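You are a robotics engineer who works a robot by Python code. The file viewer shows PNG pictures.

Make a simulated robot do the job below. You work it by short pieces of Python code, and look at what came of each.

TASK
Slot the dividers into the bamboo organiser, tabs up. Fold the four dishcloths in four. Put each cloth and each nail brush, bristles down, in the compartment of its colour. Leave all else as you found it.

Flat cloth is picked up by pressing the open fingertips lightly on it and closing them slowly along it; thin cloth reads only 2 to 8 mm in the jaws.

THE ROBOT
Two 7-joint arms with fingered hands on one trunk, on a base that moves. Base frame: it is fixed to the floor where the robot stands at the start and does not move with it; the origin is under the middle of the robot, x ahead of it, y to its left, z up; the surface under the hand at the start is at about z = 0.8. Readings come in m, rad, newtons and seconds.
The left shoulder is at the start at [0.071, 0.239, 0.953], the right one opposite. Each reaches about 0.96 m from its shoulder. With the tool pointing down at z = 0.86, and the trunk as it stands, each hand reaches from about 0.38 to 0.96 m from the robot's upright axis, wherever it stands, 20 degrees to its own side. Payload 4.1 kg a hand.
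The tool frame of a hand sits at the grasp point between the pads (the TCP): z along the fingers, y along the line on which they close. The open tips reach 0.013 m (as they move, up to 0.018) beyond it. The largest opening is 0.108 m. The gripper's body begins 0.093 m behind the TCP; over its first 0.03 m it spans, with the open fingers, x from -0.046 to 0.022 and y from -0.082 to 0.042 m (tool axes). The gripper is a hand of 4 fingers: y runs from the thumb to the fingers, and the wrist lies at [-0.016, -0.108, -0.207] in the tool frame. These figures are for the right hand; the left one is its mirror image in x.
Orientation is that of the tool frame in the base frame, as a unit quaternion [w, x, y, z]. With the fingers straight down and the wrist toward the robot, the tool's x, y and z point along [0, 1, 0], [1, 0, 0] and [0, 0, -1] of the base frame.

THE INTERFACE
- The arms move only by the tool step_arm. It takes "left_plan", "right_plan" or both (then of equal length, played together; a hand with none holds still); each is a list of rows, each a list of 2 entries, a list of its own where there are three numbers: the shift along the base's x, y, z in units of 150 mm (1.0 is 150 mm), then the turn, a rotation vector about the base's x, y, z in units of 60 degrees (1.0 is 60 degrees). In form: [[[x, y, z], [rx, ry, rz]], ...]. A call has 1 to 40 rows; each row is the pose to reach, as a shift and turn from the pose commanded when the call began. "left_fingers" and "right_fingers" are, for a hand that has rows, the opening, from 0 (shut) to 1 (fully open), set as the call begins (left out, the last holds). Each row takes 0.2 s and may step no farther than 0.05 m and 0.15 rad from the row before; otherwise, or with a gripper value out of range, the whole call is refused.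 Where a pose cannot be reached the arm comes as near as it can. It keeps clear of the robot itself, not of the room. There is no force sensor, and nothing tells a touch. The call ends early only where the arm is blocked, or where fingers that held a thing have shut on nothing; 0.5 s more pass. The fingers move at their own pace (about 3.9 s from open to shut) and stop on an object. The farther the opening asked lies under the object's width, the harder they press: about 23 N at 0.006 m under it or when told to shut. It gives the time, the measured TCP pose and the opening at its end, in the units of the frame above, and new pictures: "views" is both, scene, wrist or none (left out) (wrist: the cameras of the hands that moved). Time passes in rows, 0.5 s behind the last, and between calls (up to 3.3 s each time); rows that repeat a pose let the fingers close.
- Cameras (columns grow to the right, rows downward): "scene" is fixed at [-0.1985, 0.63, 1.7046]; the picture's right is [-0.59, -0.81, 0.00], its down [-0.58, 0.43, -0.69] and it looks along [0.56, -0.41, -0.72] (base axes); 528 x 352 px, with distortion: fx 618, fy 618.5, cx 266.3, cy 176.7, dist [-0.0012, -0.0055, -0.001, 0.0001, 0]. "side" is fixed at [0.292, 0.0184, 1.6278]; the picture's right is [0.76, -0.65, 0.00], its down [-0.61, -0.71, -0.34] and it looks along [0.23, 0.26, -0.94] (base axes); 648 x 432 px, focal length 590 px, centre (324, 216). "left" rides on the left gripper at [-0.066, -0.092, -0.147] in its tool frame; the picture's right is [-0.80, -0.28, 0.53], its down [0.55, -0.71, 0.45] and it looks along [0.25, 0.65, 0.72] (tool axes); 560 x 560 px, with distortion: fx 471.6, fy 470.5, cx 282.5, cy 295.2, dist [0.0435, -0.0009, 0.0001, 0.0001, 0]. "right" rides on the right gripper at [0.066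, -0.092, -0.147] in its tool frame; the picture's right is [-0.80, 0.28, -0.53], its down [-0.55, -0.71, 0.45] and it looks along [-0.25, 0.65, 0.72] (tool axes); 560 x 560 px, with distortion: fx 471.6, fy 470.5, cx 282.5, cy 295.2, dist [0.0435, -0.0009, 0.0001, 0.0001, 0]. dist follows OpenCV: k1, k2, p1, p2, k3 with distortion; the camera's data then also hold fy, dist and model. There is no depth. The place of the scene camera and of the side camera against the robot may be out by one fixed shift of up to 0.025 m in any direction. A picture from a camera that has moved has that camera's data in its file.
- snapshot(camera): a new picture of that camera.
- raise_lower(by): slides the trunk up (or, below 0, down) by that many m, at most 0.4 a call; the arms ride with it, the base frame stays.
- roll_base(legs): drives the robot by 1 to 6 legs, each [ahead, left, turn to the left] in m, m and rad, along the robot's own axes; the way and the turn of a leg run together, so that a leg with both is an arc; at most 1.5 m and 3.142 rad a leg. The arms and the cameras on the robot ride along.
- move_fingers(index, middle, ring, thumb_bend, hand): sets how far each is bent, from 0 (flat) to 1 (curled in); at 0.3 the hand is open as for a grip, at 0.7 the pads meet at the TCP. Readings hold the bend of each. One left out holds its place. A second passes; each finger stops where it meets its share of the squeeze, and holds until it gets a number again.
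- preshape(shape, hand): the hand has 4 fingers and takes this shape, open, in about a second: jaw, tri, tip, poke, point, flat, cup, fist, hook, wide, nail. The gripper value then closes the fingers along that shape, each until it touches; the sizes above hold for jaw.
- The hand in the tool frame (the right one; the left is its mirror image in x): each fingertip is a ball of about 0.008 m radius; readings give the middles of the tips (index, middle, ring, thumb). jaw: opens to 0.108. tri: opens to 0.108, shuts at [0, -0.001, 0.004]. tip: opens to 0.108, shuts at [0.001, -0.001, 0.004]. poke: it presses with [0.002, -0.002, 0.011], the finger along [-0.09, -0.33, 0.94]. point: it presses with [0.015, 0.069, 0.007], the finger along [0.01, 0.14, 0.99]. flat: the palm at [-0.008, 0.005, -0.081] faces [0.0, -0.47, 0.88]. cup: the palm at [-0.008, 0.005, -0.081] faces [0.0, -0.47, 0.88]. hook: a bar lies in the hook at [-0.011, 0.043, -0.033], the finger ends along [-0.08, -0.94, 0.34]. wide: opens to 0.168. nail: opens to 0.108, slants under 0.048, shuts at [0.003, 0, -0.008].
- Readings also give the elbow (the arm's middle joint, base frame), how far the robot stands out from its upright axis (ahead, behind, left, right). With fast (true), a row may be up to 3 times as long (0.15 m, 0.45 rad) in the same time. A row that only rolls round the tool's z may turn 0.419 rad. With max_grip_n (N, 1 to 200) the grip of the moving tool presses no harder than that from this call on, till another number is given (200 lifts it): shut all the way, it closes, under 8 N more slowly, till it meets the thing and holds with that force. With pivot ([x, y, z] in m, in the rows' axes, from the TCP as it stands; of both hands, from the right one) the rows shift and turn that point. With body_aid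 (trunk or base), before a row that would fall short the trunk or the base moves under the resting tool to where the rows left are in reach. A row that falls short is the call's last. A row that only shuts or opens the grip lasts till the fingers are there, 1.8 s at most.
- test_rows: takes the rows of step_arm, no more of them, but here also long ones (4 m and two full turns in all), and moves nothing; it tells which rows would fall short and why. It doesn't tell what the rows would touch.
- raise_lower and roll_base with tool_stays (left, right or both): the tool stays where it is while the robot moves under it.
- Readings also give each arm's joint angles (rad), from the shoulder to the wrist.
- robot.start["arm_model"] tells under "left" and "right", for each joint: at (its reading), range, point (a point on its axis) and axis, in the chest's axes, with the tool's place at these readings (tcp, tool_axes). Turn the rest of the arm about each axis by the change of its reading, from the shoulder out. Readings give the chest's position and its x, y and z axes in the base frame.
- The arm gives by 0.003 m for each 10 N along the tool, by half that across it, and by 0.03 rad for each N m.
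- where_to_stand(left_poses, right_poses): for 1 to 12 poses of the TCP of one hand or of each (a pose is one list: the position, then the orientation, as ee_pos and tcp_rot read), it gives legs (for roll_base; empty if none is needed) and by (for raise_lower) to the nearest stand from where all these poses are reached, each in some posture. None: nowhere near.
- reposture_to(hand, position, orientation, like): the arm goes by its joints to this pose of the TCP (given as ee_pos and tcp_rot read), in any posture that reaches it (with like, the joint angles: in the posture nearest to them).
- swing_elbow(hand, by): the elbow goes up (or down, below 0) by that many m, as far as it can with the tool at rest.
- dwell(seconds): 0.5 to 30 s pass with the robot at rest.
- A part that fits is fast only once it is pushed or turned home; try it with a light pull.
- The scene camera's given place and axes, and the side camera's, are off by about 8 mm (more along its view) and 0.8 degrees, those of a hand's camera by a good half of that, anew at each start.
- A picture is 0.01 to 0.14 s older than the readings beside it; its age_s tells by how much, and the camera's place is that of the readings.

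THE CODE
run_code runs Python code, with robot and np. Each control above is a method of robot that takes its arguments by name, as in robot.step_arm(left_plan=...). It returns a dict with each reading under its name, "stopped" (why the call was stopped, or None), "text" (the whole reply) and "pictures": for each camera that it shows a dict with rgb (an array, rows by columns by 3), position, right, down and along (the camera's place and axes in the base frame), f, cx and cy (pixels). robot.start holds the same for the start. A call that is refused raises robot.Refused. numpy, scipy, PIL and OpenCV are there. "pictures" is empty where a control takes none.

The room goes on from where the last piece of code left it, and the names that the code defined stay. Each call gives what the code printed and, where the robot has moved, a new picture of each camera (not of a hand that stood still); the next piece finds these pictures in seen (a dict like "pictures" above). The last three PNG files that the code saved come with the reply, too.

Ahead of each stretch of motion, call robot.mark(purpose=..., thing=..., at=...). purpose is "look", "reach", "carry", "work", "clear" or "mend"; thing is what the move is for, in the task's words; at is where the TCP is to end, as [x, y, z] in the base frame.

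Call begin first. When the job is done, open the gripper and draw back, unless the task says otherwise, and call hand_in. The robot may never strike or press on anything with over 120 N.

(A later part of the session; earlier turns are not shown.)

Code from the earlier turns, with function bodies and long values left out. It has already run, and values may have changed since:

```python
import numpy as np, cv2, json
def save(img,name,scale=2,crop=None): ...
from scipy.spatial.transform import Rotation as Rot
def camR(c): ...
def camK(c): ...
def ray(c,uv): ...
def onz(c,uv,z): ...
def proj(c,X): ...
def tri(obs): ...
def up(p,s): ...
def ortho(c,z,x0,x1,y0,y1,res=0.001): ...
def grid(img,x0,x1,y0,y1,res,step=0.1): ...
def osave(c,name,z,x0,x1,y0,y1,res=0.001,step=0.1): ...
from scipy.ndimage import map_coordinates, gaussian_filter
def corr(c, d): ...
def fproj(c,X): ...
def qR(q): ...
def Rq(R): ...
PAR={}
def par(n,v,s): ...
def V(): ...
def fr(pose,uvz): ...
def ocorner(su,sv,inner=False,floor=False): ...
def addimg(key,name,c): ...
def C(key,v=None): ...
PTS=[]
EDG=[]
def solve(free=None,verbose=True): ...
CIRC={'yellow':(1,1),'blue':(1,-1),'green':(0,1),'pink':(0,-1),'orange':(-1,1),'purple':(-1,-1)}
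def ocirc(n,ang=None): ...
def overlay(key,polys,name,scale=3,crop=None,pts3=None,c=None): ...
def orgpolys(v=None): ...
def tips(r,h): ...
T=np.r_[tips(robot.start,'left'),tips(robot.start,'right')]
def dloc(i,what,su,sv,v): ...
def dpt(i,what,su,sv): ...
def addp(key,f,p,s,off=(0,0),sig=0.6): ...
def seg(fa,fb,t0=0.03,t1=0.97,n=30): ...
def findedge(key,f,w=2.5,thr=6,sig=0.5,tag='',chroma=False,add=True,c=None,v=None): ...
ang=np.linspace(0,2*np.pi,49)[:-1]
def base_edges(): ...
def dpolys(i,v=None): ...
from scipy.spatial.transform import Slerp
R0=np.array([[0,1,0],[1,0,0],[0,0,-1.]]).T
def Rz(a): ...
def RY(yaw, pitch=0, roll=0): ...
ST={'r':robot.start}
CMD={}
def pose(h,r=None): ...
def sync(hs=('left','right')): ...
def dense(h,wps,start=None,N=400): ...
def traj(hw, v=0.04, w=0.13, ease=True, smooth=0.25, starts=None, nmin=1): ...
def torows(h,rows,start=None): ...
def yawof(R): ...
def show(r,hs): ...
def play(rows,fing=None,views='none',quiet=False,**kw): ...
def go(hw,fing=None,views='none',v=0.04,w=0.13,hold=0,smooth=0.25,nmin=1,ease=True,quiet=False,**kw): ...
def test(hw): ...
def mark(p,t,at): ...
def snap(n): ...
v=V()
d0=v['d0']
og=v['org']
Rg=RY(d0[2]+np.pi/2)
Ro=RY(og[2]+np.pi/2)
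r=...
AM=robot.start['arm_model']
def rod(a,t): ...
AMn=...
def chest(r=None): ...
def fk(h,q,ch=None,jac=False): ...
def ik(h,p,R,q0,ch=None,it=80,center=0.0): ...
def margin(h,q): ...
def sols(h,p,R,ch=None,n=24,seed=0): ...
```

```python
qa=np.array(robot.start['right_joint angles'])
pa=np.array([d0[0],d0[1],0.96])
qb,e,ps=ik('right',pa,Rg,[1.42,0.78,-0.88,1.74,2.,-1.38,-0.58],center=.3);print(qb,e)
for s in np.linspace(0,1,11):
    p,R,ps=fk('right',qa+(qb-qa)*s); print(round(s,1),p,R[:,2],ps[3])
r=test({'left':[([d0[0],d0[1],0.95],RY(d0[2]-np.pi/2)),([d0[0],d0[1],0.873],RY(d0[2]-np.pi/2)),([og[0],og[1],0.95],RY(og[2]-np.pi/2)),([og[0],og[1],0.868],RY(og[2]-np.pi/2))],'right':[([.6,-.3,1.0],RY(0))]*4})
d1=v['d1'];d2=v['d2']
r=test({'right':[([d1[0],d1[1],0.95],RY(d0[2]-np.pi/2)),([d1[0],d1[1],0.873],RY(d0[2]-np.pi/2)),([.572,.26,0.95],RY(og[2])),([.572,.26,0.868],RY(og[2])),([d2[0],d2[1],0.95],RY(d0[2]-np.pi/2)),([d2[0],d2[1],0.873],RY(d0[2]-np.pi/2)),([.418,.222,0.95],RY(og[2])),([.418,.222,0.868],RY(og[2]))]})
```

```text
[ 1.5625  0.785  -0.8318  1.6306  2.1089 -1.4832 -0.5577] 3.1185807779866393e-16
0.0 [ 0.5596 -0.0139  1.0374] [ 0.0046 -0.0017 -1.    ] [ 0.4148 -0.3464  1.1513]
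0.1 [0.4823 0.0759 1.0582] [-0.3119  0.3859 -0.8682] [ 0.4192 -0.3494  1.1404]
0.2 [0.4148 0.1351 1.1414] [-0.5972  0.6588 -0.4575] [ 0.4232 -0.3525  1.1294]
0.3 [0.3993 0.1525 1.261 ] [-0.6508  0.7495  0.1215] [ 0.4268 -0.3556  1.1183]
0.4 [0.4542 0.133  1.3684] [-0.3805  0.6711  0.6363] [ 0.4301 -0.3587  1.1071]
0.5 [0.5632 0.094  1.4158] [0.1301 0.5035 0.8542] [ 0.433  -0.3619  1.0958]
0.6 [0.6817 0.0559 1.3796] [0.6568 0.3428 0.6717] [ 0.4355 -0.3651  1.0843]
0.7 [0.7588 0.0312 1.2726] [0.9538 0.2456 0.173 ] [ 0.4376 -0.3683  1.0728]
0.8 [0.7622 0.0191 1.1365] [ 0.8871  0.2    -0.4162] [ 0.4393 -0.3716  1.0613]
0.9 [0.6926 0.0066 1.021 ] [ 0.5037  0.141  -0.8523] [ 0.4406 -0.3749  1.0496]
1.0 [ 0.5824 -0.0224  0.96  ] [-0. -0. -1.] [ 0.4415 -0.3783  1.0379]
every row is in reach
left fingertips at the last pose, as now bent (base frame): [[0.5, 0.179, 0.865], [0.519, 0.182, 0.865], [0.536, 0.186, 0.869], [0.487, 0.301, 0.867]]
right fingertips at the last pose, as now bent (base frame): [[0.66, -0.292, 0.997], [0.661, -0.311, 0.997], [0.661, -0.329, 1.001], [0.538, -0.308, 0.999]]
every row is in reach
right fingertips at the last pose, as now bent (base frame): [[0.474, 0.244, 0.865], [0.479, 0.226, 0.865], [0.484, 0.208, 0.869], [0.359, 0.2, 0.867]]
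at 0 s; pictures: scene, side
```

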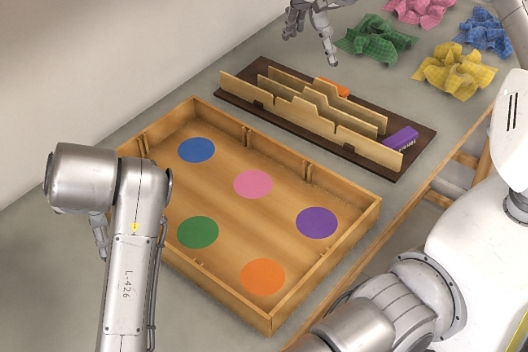

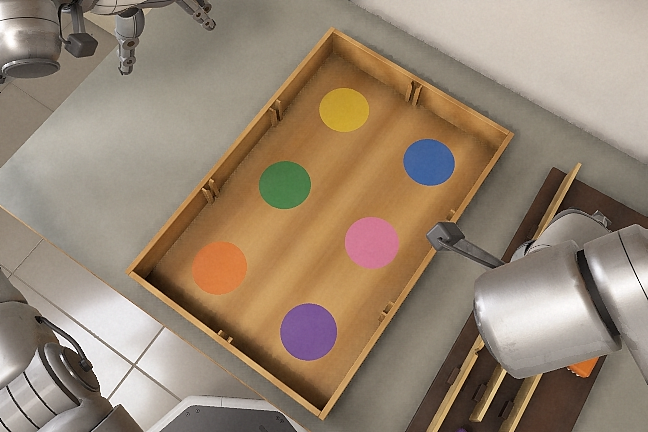

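```python
RL=RY(d0[2]-np.pi/2)
mark('reach','long divider',[d0[0],d0[1],0.874])
r=robot.preshape(shape='tri',hand='left'); ST['r']=r; print(r['left_fingertips'],r['left_bend'],r['left_width'])
r=go({'left':[([0.485,0.36,1.0],RY(-0.6))],'right':[([0.59,-0.2,1.05],RY(-0.6))]},fing={'left':0.3},views='both')
print(r['left_fingertips'],r['left_bend'],r['left_width'], r['pictures'].keys())
R1=r
```

```text
[[-0.0095, 0.0615, 0.0043], [0.0101, 0.0623, 0.0043], [0.0273, -0.0075, -0.0567], [0.0076, -0.0606, 0.0017]] [0.3, 0.3, 0.93, 0.31] 0.1053
left pos [0.4841 0.3591 1.0011] err mm [-0.9 -0.9  1.1] rot err [ 0.002 -0.004  0.001] w 0.032 bend [0.58, 0.58, 0.95, 0.58] q [0.148, 2.086, 0.328, 2.117, 2.199, -1.023, 0.089] elbow [0.089, 0.566, 1.154]
right pos [ 0.5892 -0.2009  1.0504] err mm [-0.8 -0.9  0.4] rot err [-0.002 -0.001  0.001] w 0.108 bend [0.3, 0.3, 0.3, 0.3] q [2.077, 1.136, -1.398, 1.623, -1.642, 1.791, -1.714] elbow [0.331, -0.44, 1.195]
t 3.5 stopped None
[[-0.0098, 0.0241, 0.0039], [0.01, 0.0238, 0.0037], [0.0271, -0.0082, -0.0597], [0.0015, -0.0241, 0.0023]] [0.58, 0.58, 0.95, 0.58] 0.032 dict_keys(['scene', 'right', 'left'])
at 4 s; pictures: scene, right, left, side
```

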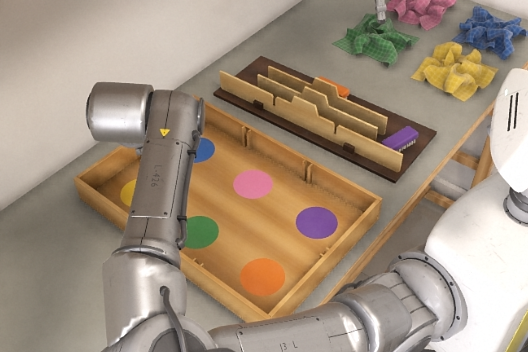

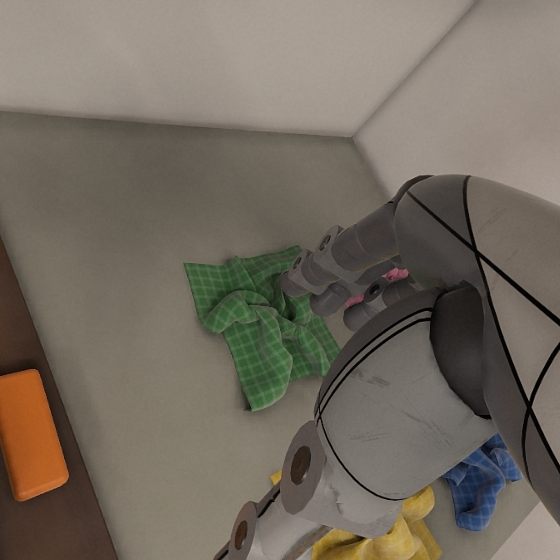

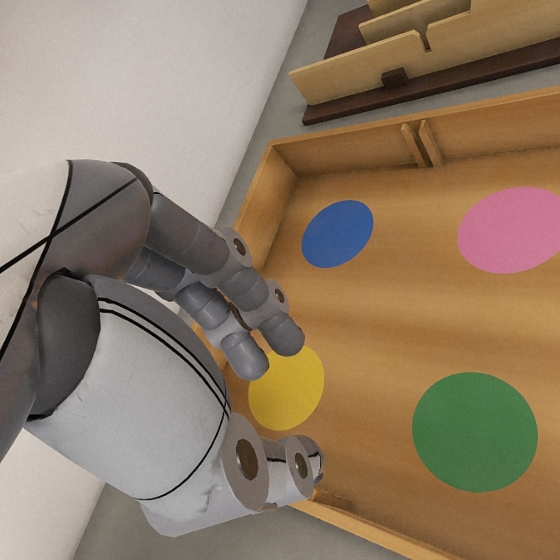

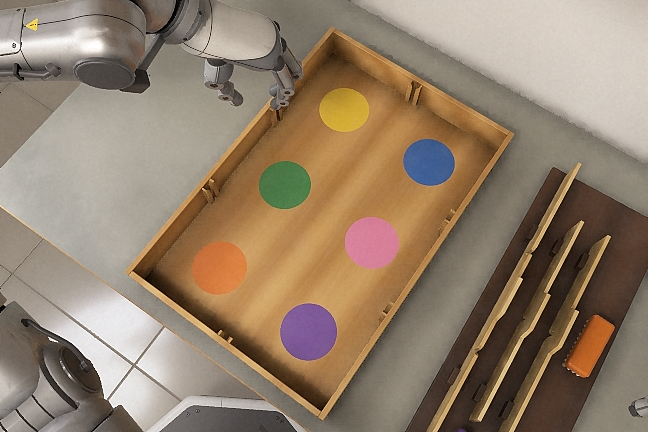

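```python
for n in seen: addimg(n+'1',n,seen[n])
print('corner',onz(C('right1'),[352,137],0.8),onz(C('right1'),[2,110],0.8),onz(C('right1'),[387,198],0.8), onz(C('right1'),[522,476],0.8))
def circ_edges(key,names,w=3,sig=.25):
    for n in names: findedge(key,ocirc(n,ang),tag=n,sig=sig,w=w)
def div_edges(key,lst,w=1.5):
    for i,a,b,sv,t0,t1 in lst: findedge(key,seg(dpt(i,*a,sv),dpt(i,*b,sv),t0,t1,16),w=w,tag=f'd{i}{a}{b}{sv}')
def edges1():
    circ_edges('left1',['blue','pink','green'],w=5)
    findedge('left1',seg(ocorner(1,-1),ocorner(-1,-1),.02,.6),w=3,tag='right')
    findedge('scene1',seg(ocorner(1,1),ocorner(1,-1),.02,.2),w=1.5,tag='far')
for it in range(2):
    EDG.clear(); base_edges(); edges1(); solve(verbose=it==1)
overlay('left1',orgpolys()+dpolys(0)+dpolys(1),'a.png',2.5,pts3=tips(R1,'left'))
overlay('side1',dpolys(0)+dpolys(1)+dpolys(2),'b.png',5,(400,140,648,432))
save(seen['right']['rgb'],'c.png',2.5)
```

```text
corner [ 1.0892 -0.638   0.8   ] [ 0.9542 -0.124   0.8   ] [ 0.9673 -0.6722  0.8   ] [ 0.5176 -0.7351  0.8   ]
scene [-0.0058 -0.0041 -0.0013  0.0007 -0.0112  0.0113] +- [0.0028 0.0025 0.0056 0.0016 0.0027 0.0023]
side [ 0.0018 -0.0019 -0.0058 -0.0075  0.0033  0.0038] +- [0.0029 0.0023 0.0042 0.0021 0.0024 0.0028]
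left [ 0.0024 -0.0004  0.004  -0.0013  0.0044 -0.0023] +- [0.0015 0.0013 0.0021 0.0021 0.0018 0.0023]
right [ 0.0001 -0.0016 -0.0047 -0.002  -0.0041 -0.0011] +- [0.0024 0.0019 0.0027 0.0039 0.004  0.0028]
org [0.4958 0.2405 0.2401] +- [0.0022 0.0012 0.0029]
od [0.243  0.1637 0.0076 0.8619 0.8084 0.1584 0.0792 0.0395] +- [0.0019 0.0012 0.0003 0.0037 0.004  0.0012 0.0006 0.0003]
dd [0.2331 0.1543 0.0548 0.0047 0.0267 0.0347 0.0233] +- [0.0019 0.0013 0.0039 0.0002 0.0003 0.0003 0.0004]
zr [0.8077] +- [0.0053]
d0 [ 0.5827 -0.0219  0.2906] +- [0.0029 0.0029 0.0038]
d1 [ 0.5937 -0.0598  0.2902] +- [0.003  0.0032 0.0043]
d2 [ 0.6048 -0.0973  0.2864] +- [0.0032 0.0035 0.0051]
pts [('scene0', 5, [-1.1, 1.2]), ('side0', 6, [-2.4, -1.3]), ('left0', 8, [-1.8, 0.3]), ('left0', 9, [-3.7, -1.1])]
edges []
at 4 s; pictures: a.png, b.png, c.png
```

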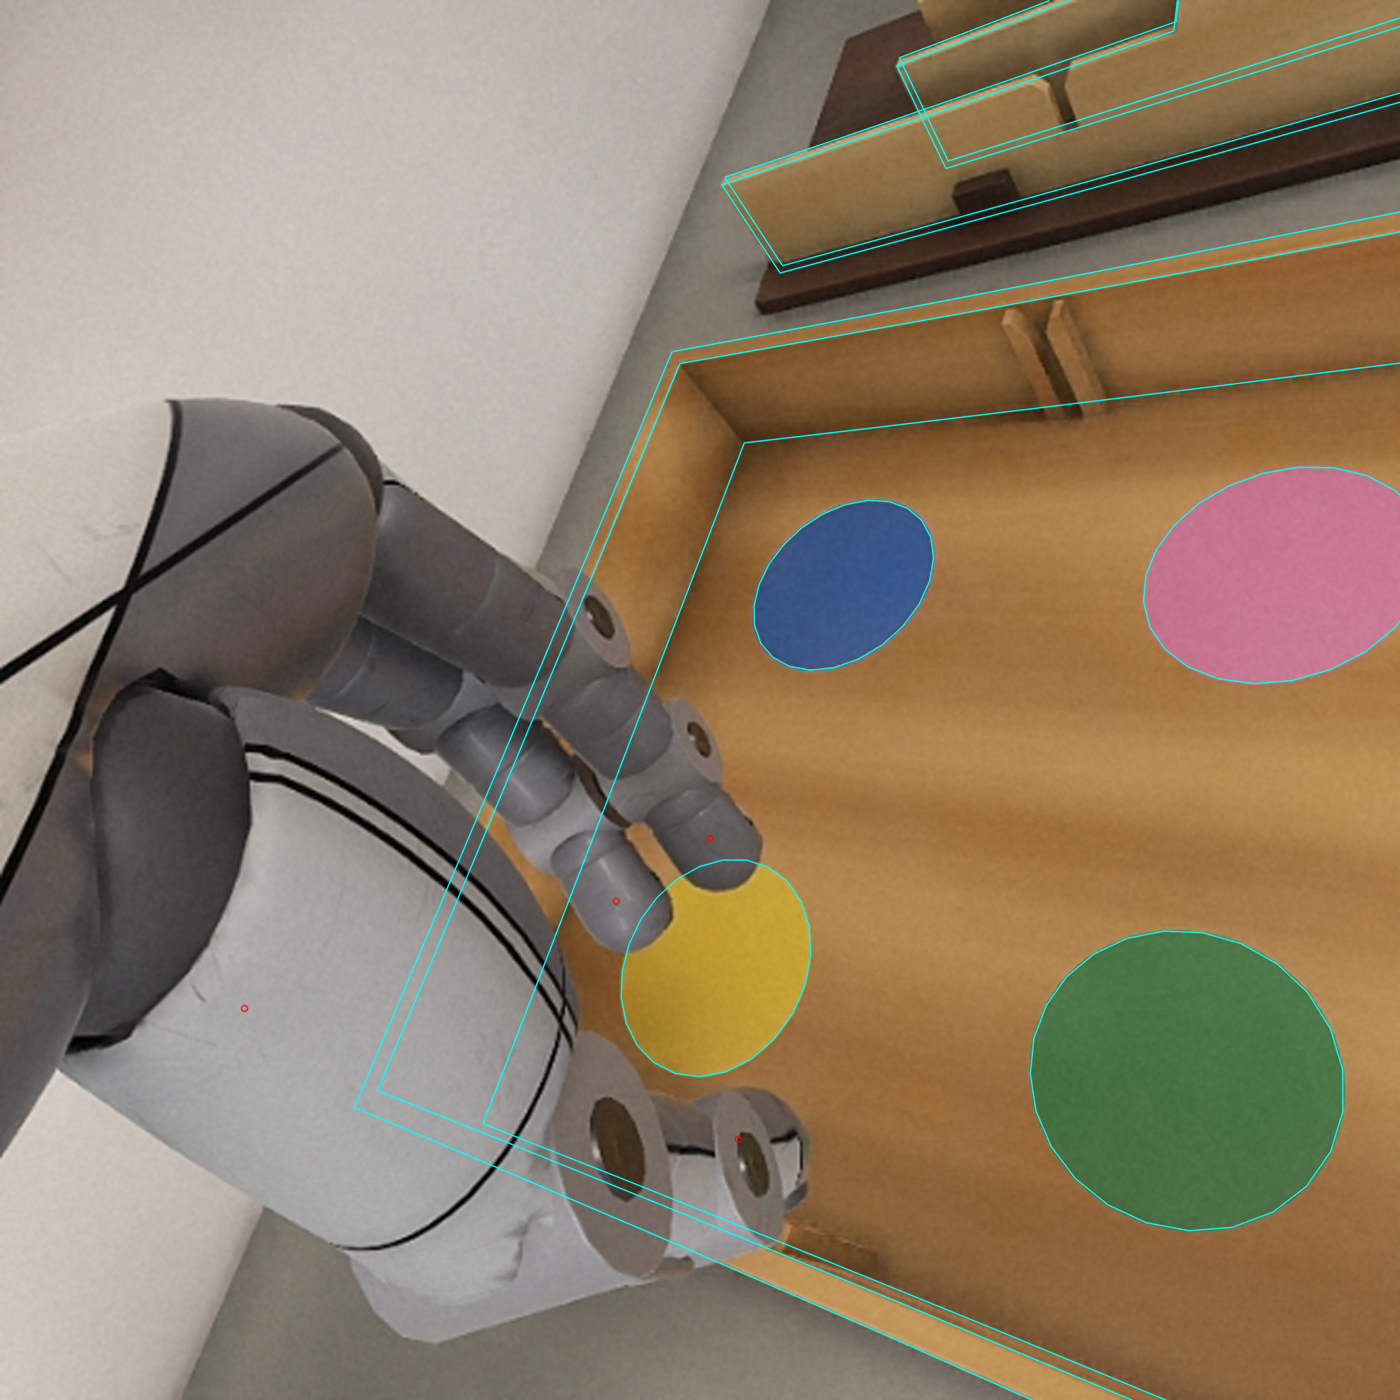

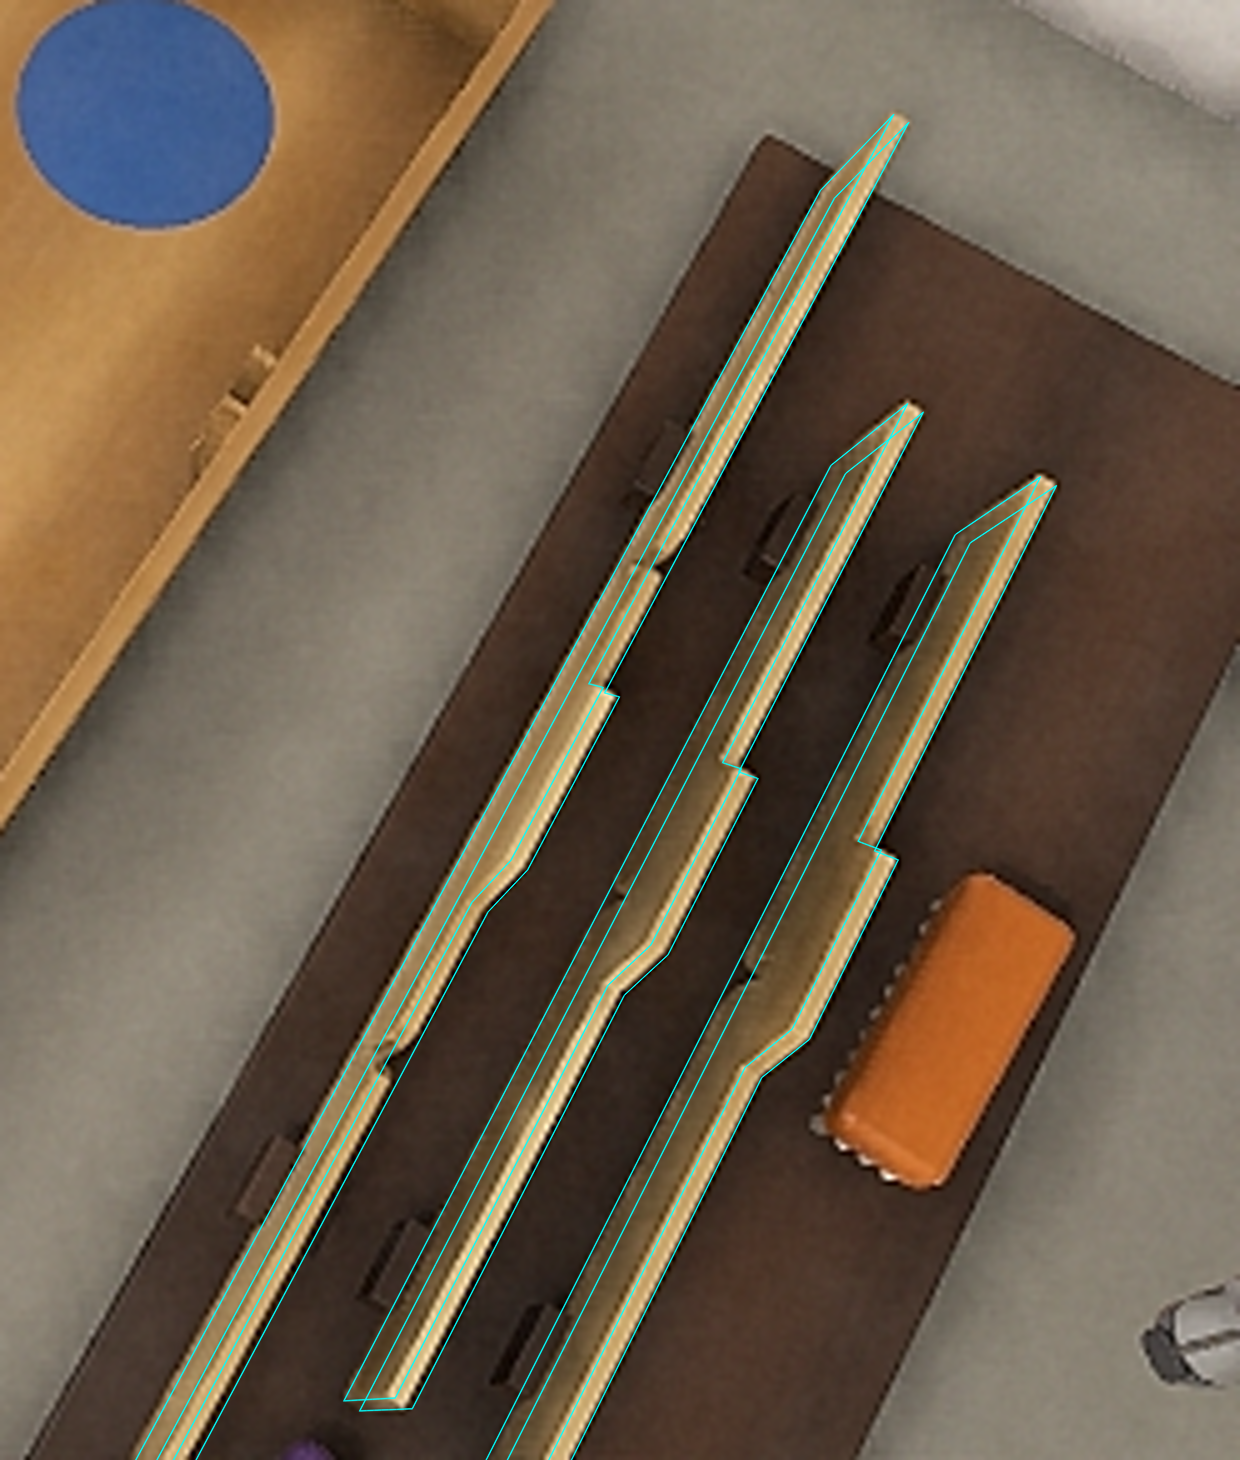

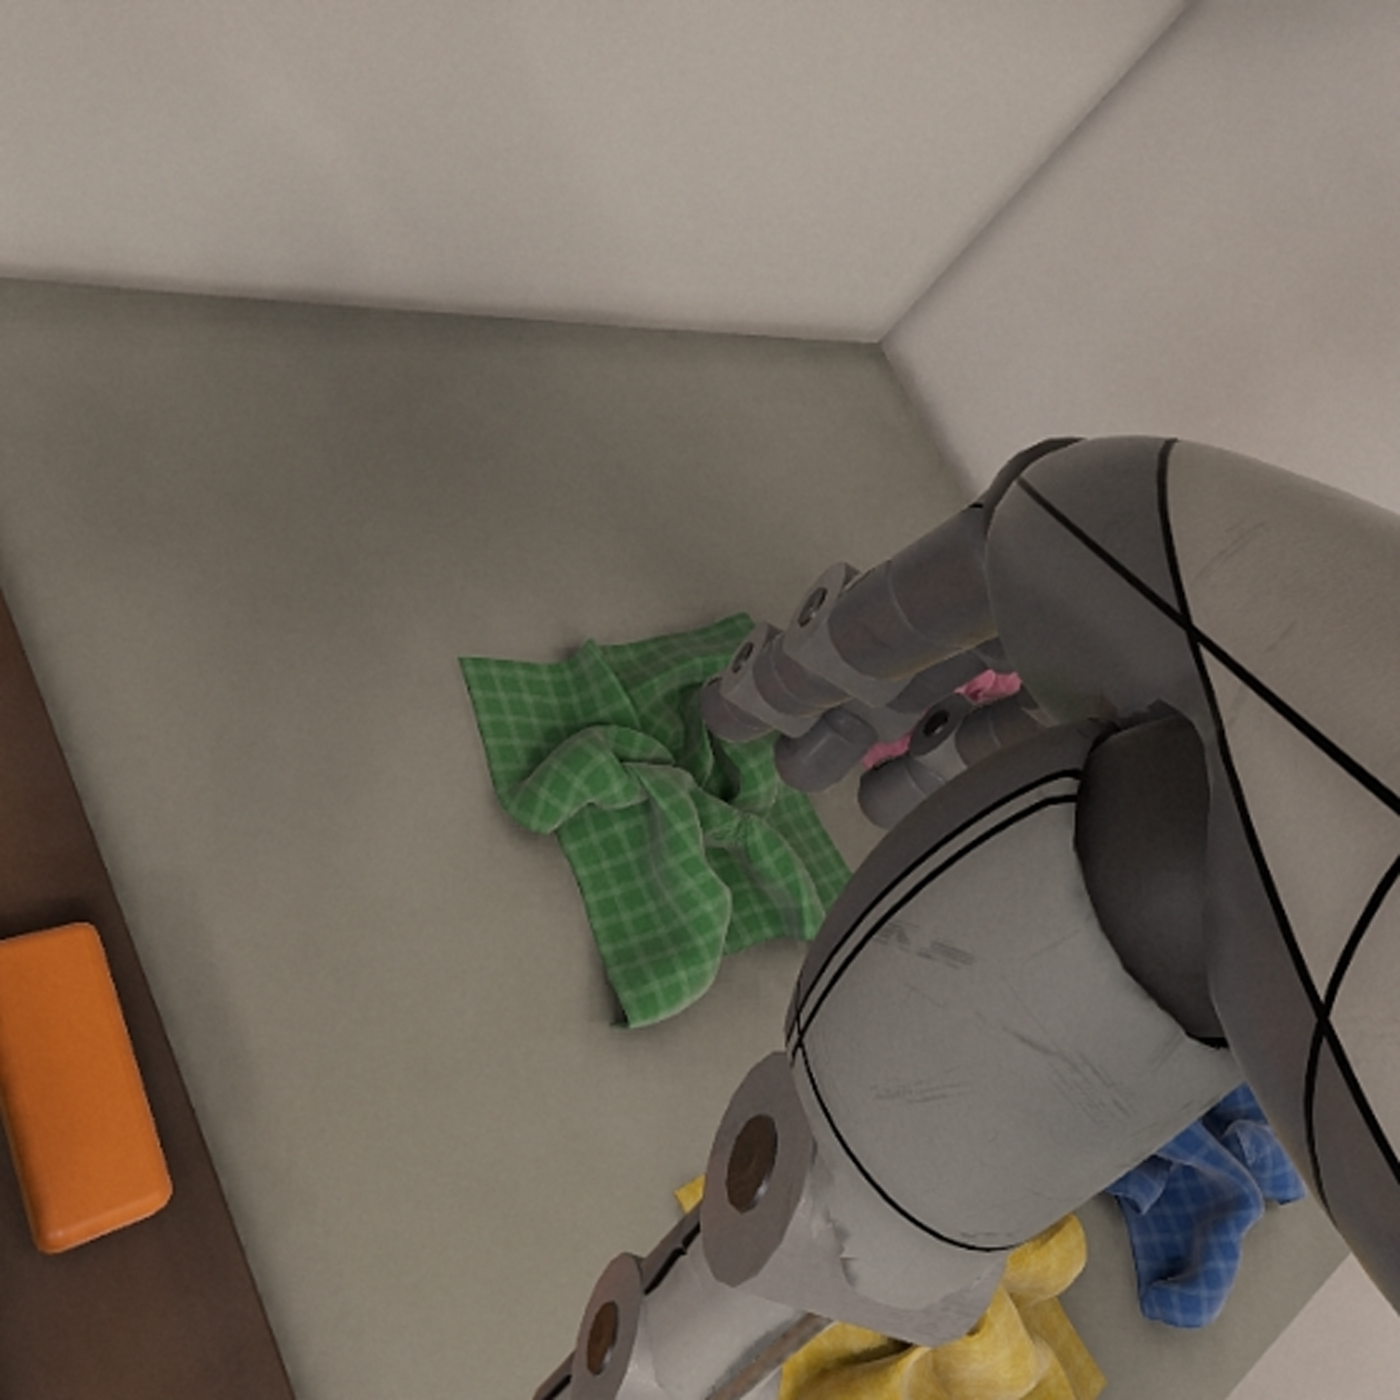

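```python
v=V(); d0=v['d0']; RL=RY(d0[2]-np.pi/2)
r=go({'left':[([0.56,0.05,0.98],RY(-1.2)),([d0[0],d0[1],0.925],RL)],'right':[([0.60,-0.33,1.06],RY(-0.75)),([0.60,-0.36,1.06],RY(-0.8))]},fing={'left':0.2},views='both')
R2=r; print(r['left_fingertips'])
```

```text
left pos [0.547  0.0991 0.9843] err mm [-35.7 121.   59.3] rot err [0.    0.    0.176] w 0.0195 bend [0.62, 0.62, 0.95, 0.63] q [-1.154, 2.555, 1.716, 1.923, 2.087, -0.984, 0.059] elbow [0.292, 0.467, 1.154]
right pos [ 0.5979 -0.3172  1.0596] err mm [-2.1 42.8 -0.4] rot err [0.002 0.001 0.065] w 0.108 bend [0.3, 0.3, 0.3, 0.3] q [2.053, 1.319, -1.426, 1.573, -1.696, 1.801, -1.841] elbow [0.288, -0.494, 1.179]
t 6.5 stopped None
[[-0.0102, 0.019, 0.004], [0.0099, 0.0177, 0.0044], [0.0271, -0.0082, -0.0597], [0.0012, -0.0185, 0.0045]]
at 6 s; pictures: scene, right, left, side
```

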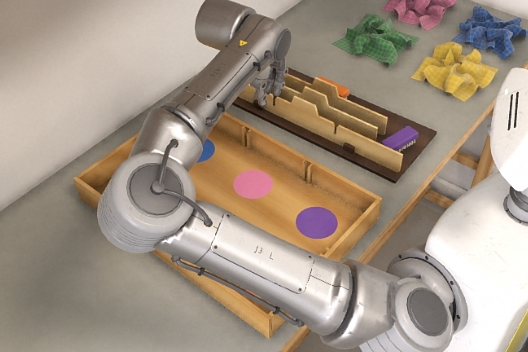

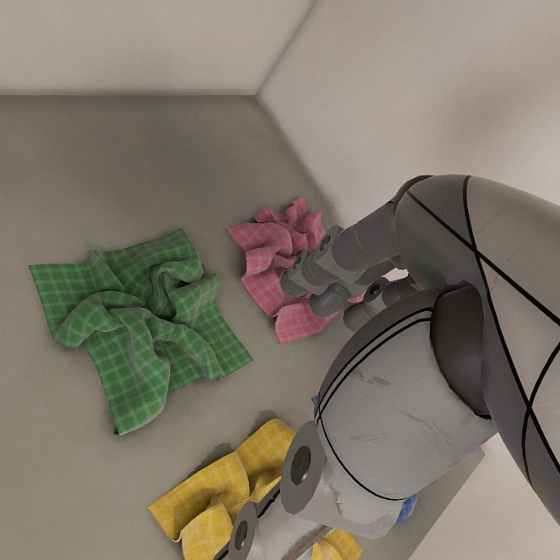

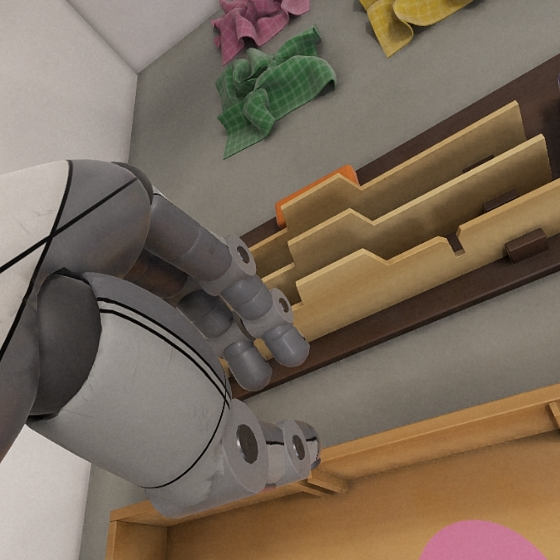

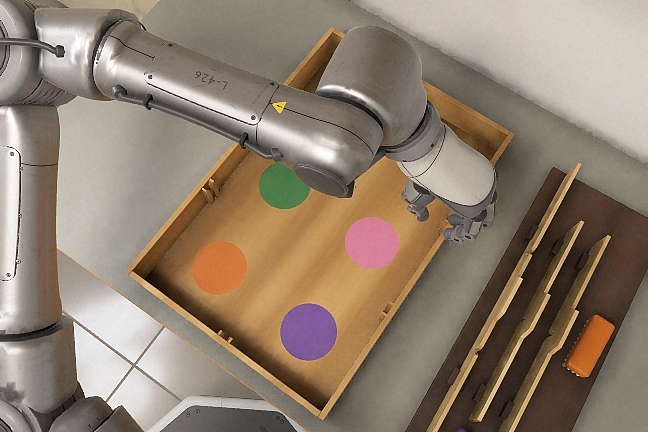

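```python
print(R2['text'])
sync()
for n in seen: addimg(n+'2',n,seen[n])
qa=np.array(R2['left_joint angles']); pa=np.array([d0[0],d0[1],0.95])
qb,e,ps=ik('left',pa,RL,[1.44,.79,-.98,1.96,1.58,-1.17,0.2],center=.3);print(qb,e)
for s in np.linspace(0,1,11):
    p,R,ps=fk('left',qa+(qb-qa)*s); print(round(s,1),p,R[:,2],ps[3])
r=test({'left':[(pa,RL)]})
```

```text
t: 6.5
left_ee_pos: [0.547, 0.0991, 0.9843]
left_tcp_rot: [0.0, 0.973, 0.231, 0.0]
left_width: 0.0195
left_shape: tri
left_bend: [0.62, 0.62, 0.95, 0.63]
left_fingertips: [[-0.0102, 0.019, 0.004], [0.0099, 0.0177, 0.0044], [0.0271, -0.0082, -0.0597], [0.0012, -0.0185, 0.0045]]
left_joint angles: [-1.154, 2.555, 1.716, 1.923, 2.087, -0.984, 0.059]
left_elbow: [0.292, 0.467, 1.154]
left hand out of reach, approached as far as the arm can: row 8 (row 8: joint 1, 2 at its end (1 is at the shoulder); short by 0.017 m and 0.035 rad)
right_ee_pos: [0.5979, -0.3172, 1.0596]
right_tcp_rot: [-0.001, 0.914, 0.406, 0.0]
right_width: 0.108
right_shape: jaw
right_bend: [0.3, 0.3, 0.3, 0.3]
right_fingertips: [[0.0102, 0.0617, 0.0043], [-0.0096, 0.0621, 0.0043], [-0.0284, 0.0623, 0.0003], [-0.0076, -0.0604, 0.0027]]
right_joint angles: [2.053, 1.319, -1.426, 1.573, -1.696, 1.801, -1.841]
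right_elbow: [0.288, -0.494, 1.179]
left joints allow a turn about the tool's z of: [0.0, -0.524]
right joints allow a turn about the tool's z of: [1.396, -1.047]
trunk travel left (down, up): [-0.46, 0.48]
robot x, y, heading: [0.0022, -0.0043, -0.006]
stands out: [0.66, 0.29, 0.54, 0.57]
chest position: [0.0035, -0.0002, 0.9525]
chest axes: [[1.0, 0.0, -0.0037], [0.0, 1.0, 0.0002], [0.0037, -0.0002, 1.0]]
[ 1.6151  0.8391 -0.9896  1.8827  1.7587 -1.191   0.1709] 3.0244532430721226e-16
0.0 [0.5441 0.0979 0.9861] [ 0.0039  0.0018 -1.    ] [0.2923 0.4646 1.1547]
0.1 [0.5631 0.2055 1.0378] [ 0.125   0.0832 -0.9887] [0.2218 0.4989 1.1837]
0.2 [0.5579 0.3111 1.0785] [ 0.2015  0.0935 -0.975 ] [0.1562 0.5353 1.1772]
0.3 [0.5429 0.3987 1.0895] [ 0.2474  0.0346 -0.9683] [0.1105 0.57   1.14  ]
0.4 [0.5372 0.4523 1.0685] [ 0.2677 -0.079  -0.9603] [0.0958 0.5979 1.0831]
0.5 [0.5527 0.4589 1.029 ] [ 0.2539 -0.2182 -0.9423] [0.1168 0.613  1.0217]
0.6 [0.5854 0.4136 0.9905] [ 0.1959 -0.3415 -0.9193] [0.1702 0.6098 0.972 ]
0.7 [0.6184 0.3226 0.9671] [ 0.1002 -0.404  -0.9093] [0.2449 0.5849 0.9472]
0.8 [0.6325 0.2035 0.9598] [ 0.0009 -0.3707 -0.9288] [0.3249 0.5374 0.9546]
0.9 [0.6181 0.0805 0.9581] [-0.0483 -0.2298 -0.9721] [0.3926 0.4697 0.9938]
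1.0 [ 0.5827 -0.0219  0.95  ] [-0. -0. -1.] [0.4332 0.387  1.0574]
left hand would fall short: row 1 (row 1: joint 1, 2 at its end (1 is at the shoulder); short by 0.13 m and 0.175 rad; another posture of the arm reaches the last pose; with body_aid the robot looks for a place from which the rows are in reach)
left fingertips at the last pose, as now bent (base frame): [[0.578, -0.042, 0.946], [0.597, -0.037, 0.946], [0.605, -0.007, 1.01], [0.578, -0.004, 0.946]]
at 6 s; pictures: scene, side
```

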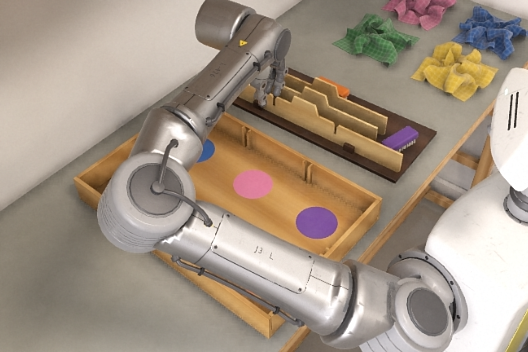

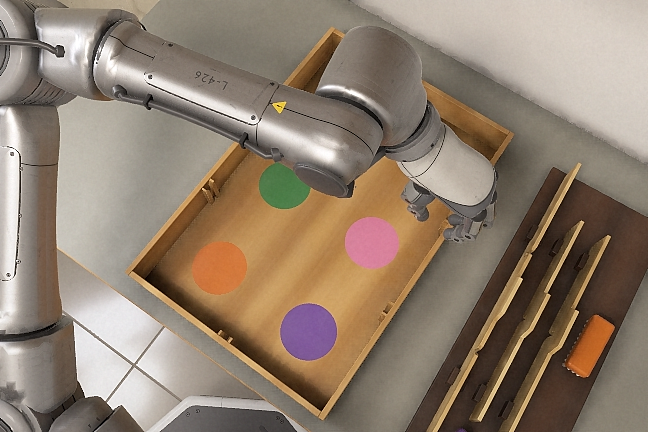

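```python
_play=play
def play(rows,fing=None,views='none',quiet=False,**kw):
    hs=list(rows); n=len(rows[hs[0]]); i=0
    while i<n:
        m=min(40,n-i); a={}
        for h in hs:
            a[h+'_plan']=torows(h,rows[h][i:i+m])
            if fing and h in fing and i==0: a[h+'_fingers']=float(fing[h])
        if views!='none' and i+m>=n: a['views']=views
        r=robot.step_arm(**a,**kw); ST['r']=r
        for h in hs: CMD[h]=rows[h][i+m-1]
        i+=m
        odd=[l for l in r['text'].split('\n') if not any(l.startswith(s) for s in('t:','left_','right_','trunk travel','robot x','stands out','chest ','left joints','right joints'))]
        short=any('out of reach' in l for l in odd)
        if odd: print('NOTE',odd)
        if r['stopped'] or short:
            show(r,hs); sync(hs); r['bad']=True; return r
    if not quiet: show(r,hs)
    r['bad']=False
    return r
mark('reach','long divider',[d0[0],d0[1],0.94])
try:
    r=robot.reposture_to(hand='left',position=[float(d0[0]),float(d0[1]),0.945],orientation=Rq(RL),like=qb.tolist()); ST['r']=r; sync(['left']); show(r,['left'])
except robot.Refused as e: print('refused',e)
```

```text
left pos [ 0.5827 -0.0223  0.9441] err mm [0. 0. 0.] rot err [0. 0. 0.] w 0.0199 bend [0.62, 0.62, 0.95, 0.63] q [1.607, 0.836, -0.988, 1.897, 1.745, -1.194, 0.185] elbow [0.434, 0.389, 1.055]
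t 12.7 stopped None
at 13 s; pictures: scene, left, side
```

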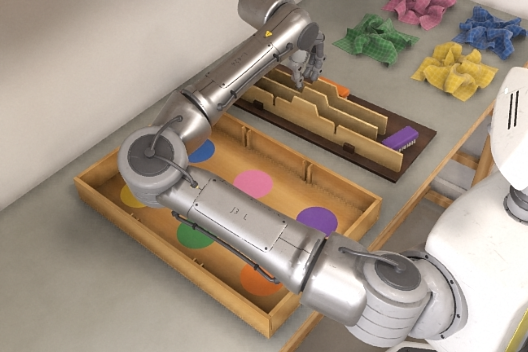

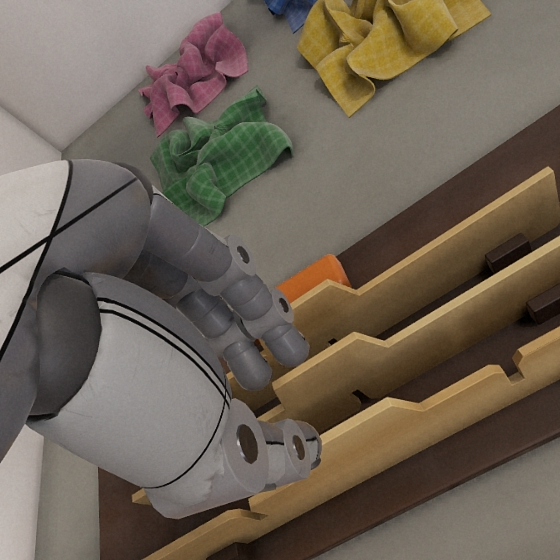

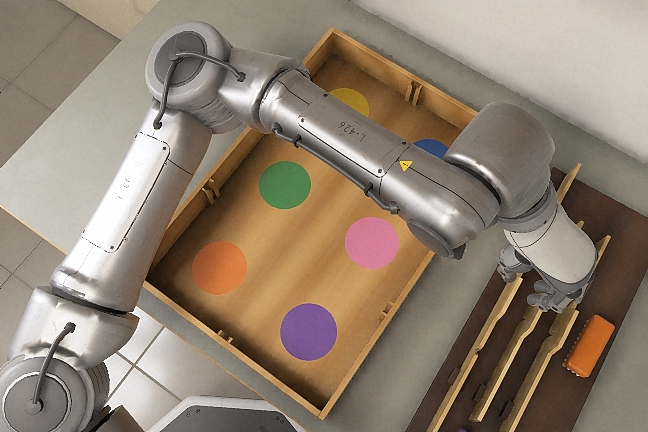

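```python
R3=ST['r']
for n in seen: addimg(n+'3',n,seen[n])
overlay('left2',orgpolys()+dpolys(0)+dpolys(1)+dpolys(2),'a.png',2.5,pts3=tips(R2,'left'))
overlay('left3',dpolys(0)+dpolys(1)+dpolys(2),'b.png',3.5,(200,140,560,520),pts3=tips(R3,'left'))
```

```text
at 13 s; pictures: a.png, b.png
```

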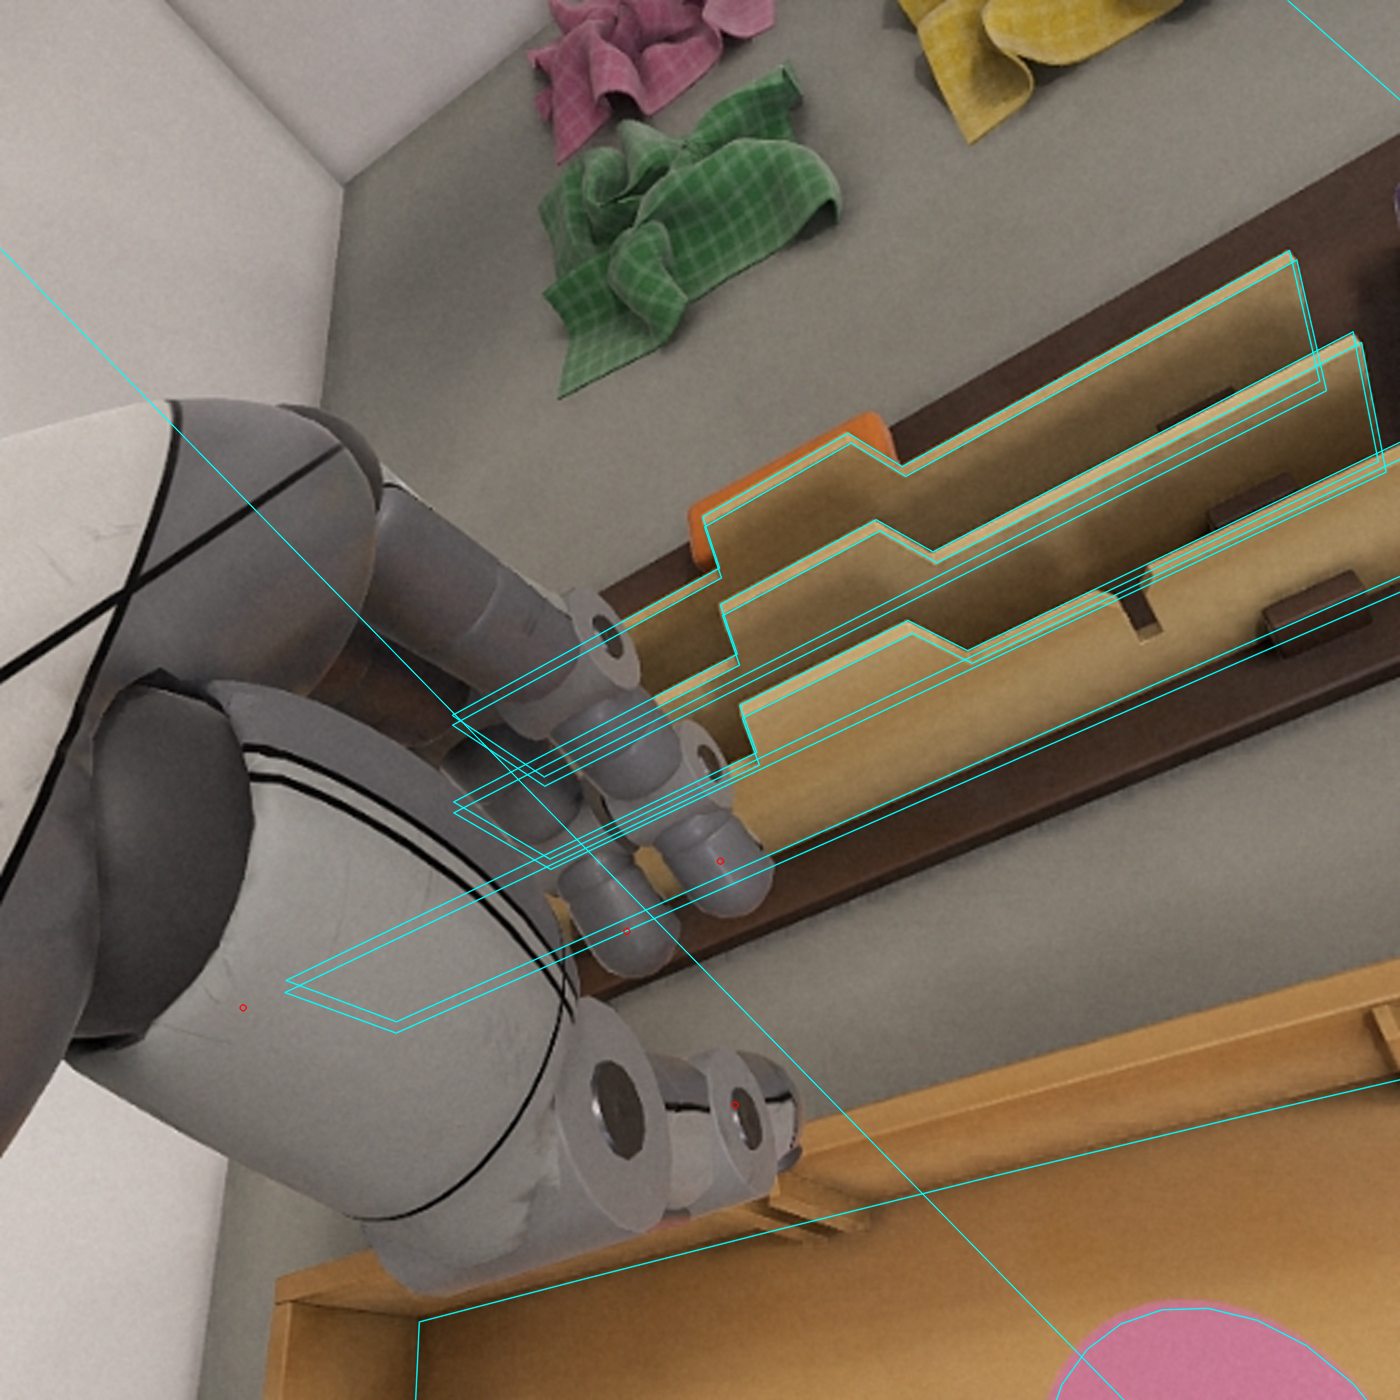

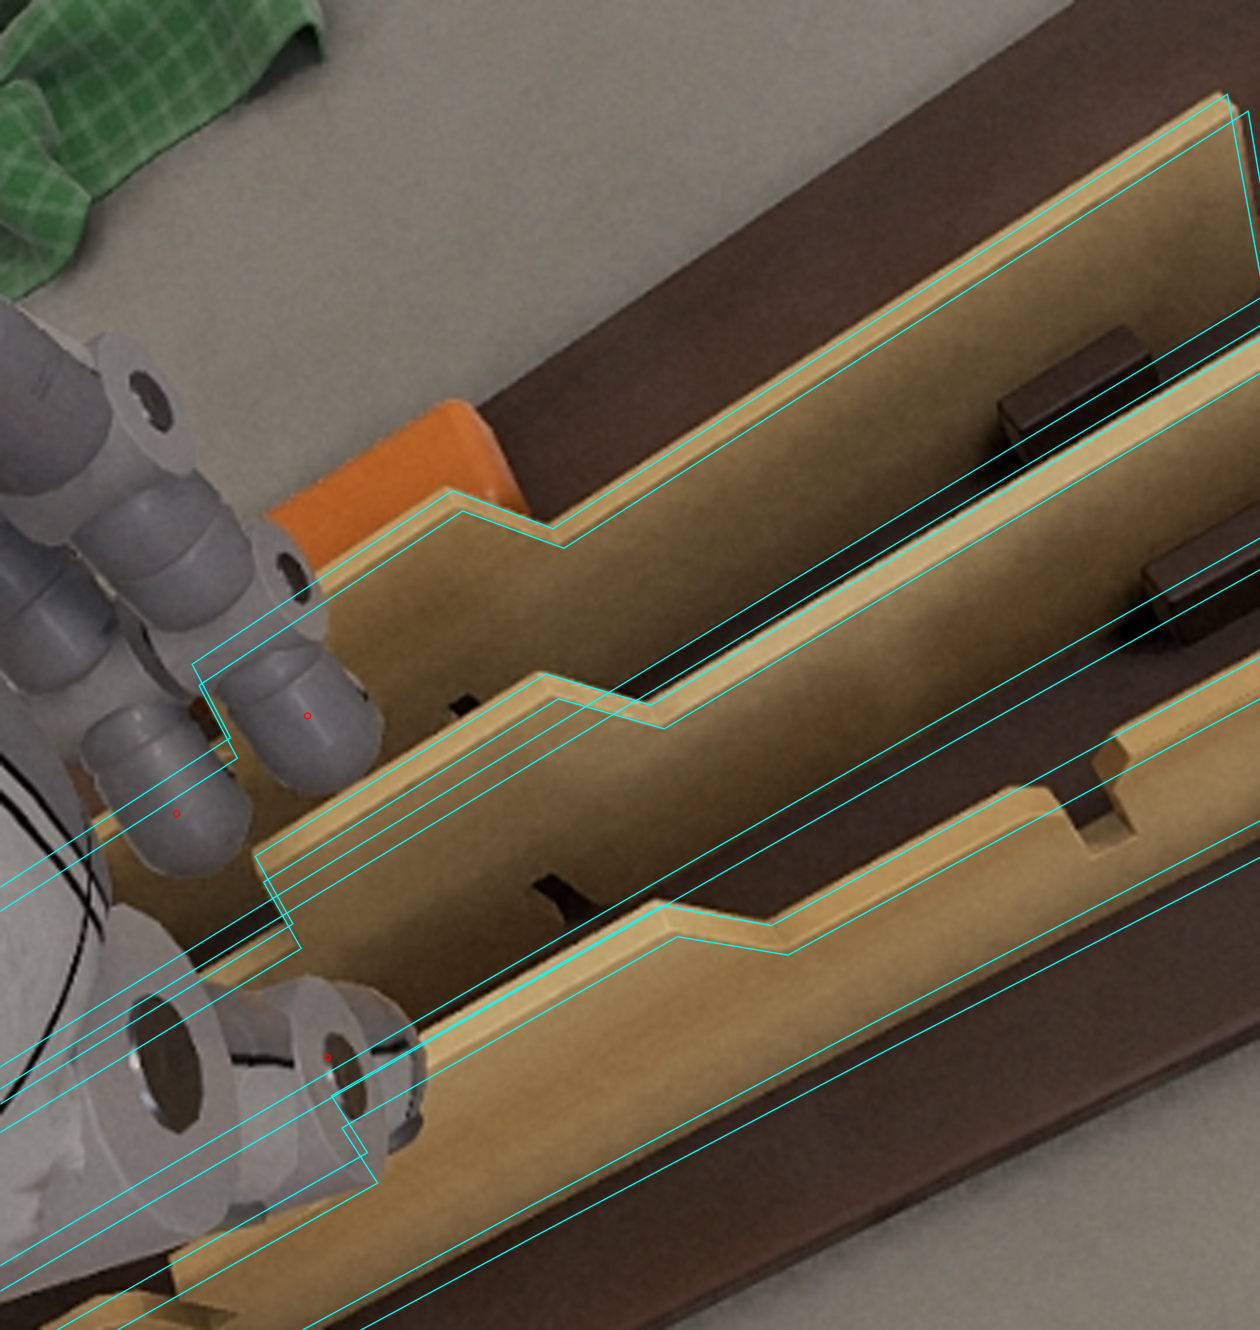

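```python
PAR['dd'][0][2]=0.050; PAR['dd'][1][2]=0.050; PAR['zr'][0]+=0.0048
for i,w,su,sv,x,y in [(0,'tt',-1,-1,663,901),(0,'tb',-1,-1,773,925),(1,'tt',-1,-1,541,671),(1,'tt',1,-1,254,856),(1,'tb',-1,-1,651,703),(2,'tt',-1,-1,447,487),(2,'tb',-1,-1,553,526),(2,'end',-1,-1,1220,92)]:
    addp('left3',dpt(i,w,su,sv),(x,y),3.5,(200,140),0.7)
for i,w,su,sv,x,y in [(0,'tt',-1,-1,908,621),(0,'tt',1,-1,739,705),(1,'tt',-1,-1,875,520),(1,'tt',1,-1,720,604),(2,'tt',-1,-1,846,433),(2,'tt',1,-1,703,517),(2,'end',-1,-1,1288,251),(1,'end',-1,-1,1353,334)]:
    addp('left2',dpt(i,w,su,sv),(x,y),2.5,(0,0),0.9)
addp('left2',ocorner(1,-1),(276,1279),2.5,(0,0),1.0)
for i,w,su,x,y in [(0,'end',1,901,118),(1,'end',1,915,406),(2,'end',1,1048,480),(1,'end',-1,403,1404)]:
    addp('side1',dpt(i,w,su,0),(x,y),5,(400,140),0.4)
def edges2():
    findedge('left2',ocirc('pink',np.linspace(-3.0,-0.3,30)),w=5,tag='pink',sig=.4)
    findedge('left2',seg(ocorner(1,-1),ocorner(-1,-1),.42,.66),w=4,tag='right')
    div_edges('left2',[(2,('tb',-1),('end',-1),-1,.05,.95),(1,('tb',-1),('end',-1),-1,.05,.95),(0,('bot',1),('bot',-1),1,.47,.7)],w=2.5)
    div_edges('left3',[(2,('tb',-1),('end',-1),-1,.05,.95),(1,('tb',-1),('end',-1),-1,.05,.7),(0,('tb',-1),('end',-1),-1,.02,.17),(0,('bot',1),('bot',-1),1,.5,.68)],w=2.5)
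    div_edges('left1',[(0,('bot',1),('bot',-1),1,.28,.5)],w=2.5)
    div_edges('side1',[(i,('tb',s),('end',s),-1,.05,.95) for i in range(3) for s in(1,-1)])
for it in range(2):
    EDG.clear(); base_edges(); edges1(); edges2(); solve(verbose=it==1)
```

```text
scene [-0.0043 -0.0045 -0.0081  0.0002 -0.0122  0.0125] +- [0.002  0.0025 0.0021 0.0015 0.0016 0.0011]
side [ 0.0051 -0.0005 -0.0103 -0.0068  0.0032  0.0043] +- [0.0018 0.0018 0.0023 0.0017 0.0019 0.001 ]
left [ 0.0014 -0.0009  0.0057 -0.0018  0.0054 -0.0016] +- [0.0014 0.0011 0.0018 0.0009 0.001  0.0011]
right [ 0.001  -0.0018 -0.0033 -0.0031  0.0006 -0.0001] +- [0.0015 0.0015 0.0018 0.0031 0.0025 0.0015]
org [0.4989 0.239  0.2397] +- [0.0005 0.0004 0.001 ]
od [0.2455 0.1653 0.0077 0.858  0.8038 0.1601 0.0801 0.0399] +- [0.0003 0.0002 0.0003 0.0024 0.0024 0.0002 0.0001 0.0001]
dd [0.2362 0.1563 0.0499 0.0047 0.027  0.0352 0.0232] +- [0.0005 0.0003 0.0004 0.0001 0.0001 0.0002 0.0002]
zr [0.8085] +- [0.0024]
d0 [ 0.5858 -0.0252  0.286 ] +- [0.0007 0.0005 0.0014]
d1 [ 0.597  -0.0636  0.2864] +- [0.0007 0.0005 0.0015]
d2 [ 0.6083 -0.102   0.2853] +- [0.0007 0.0005 0.0016]
pts [('scene0', 3, [0.0, -1.1]), ('scene0', 5, [-1.1, 1.1]), ('side0', 6, [-2.4, -1.3]), ('left0', 8, [-1.5, 0.1]), ('left0', 9, [-3.7, -1.0]), ('left3', 60, [-1.5, -0.1]), ('left3', 61, [-1.6, -1.5]), ('left3', 63, [-0.2, -1.3]), ('left3', 64, [-1.1, -0.6]), ('left3', 66, [-1.2, -0.8]), ('side1', 80, [-1.3, -0.4])]
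edges []
at 13 s; pictures: none, as the robot has not moved
```

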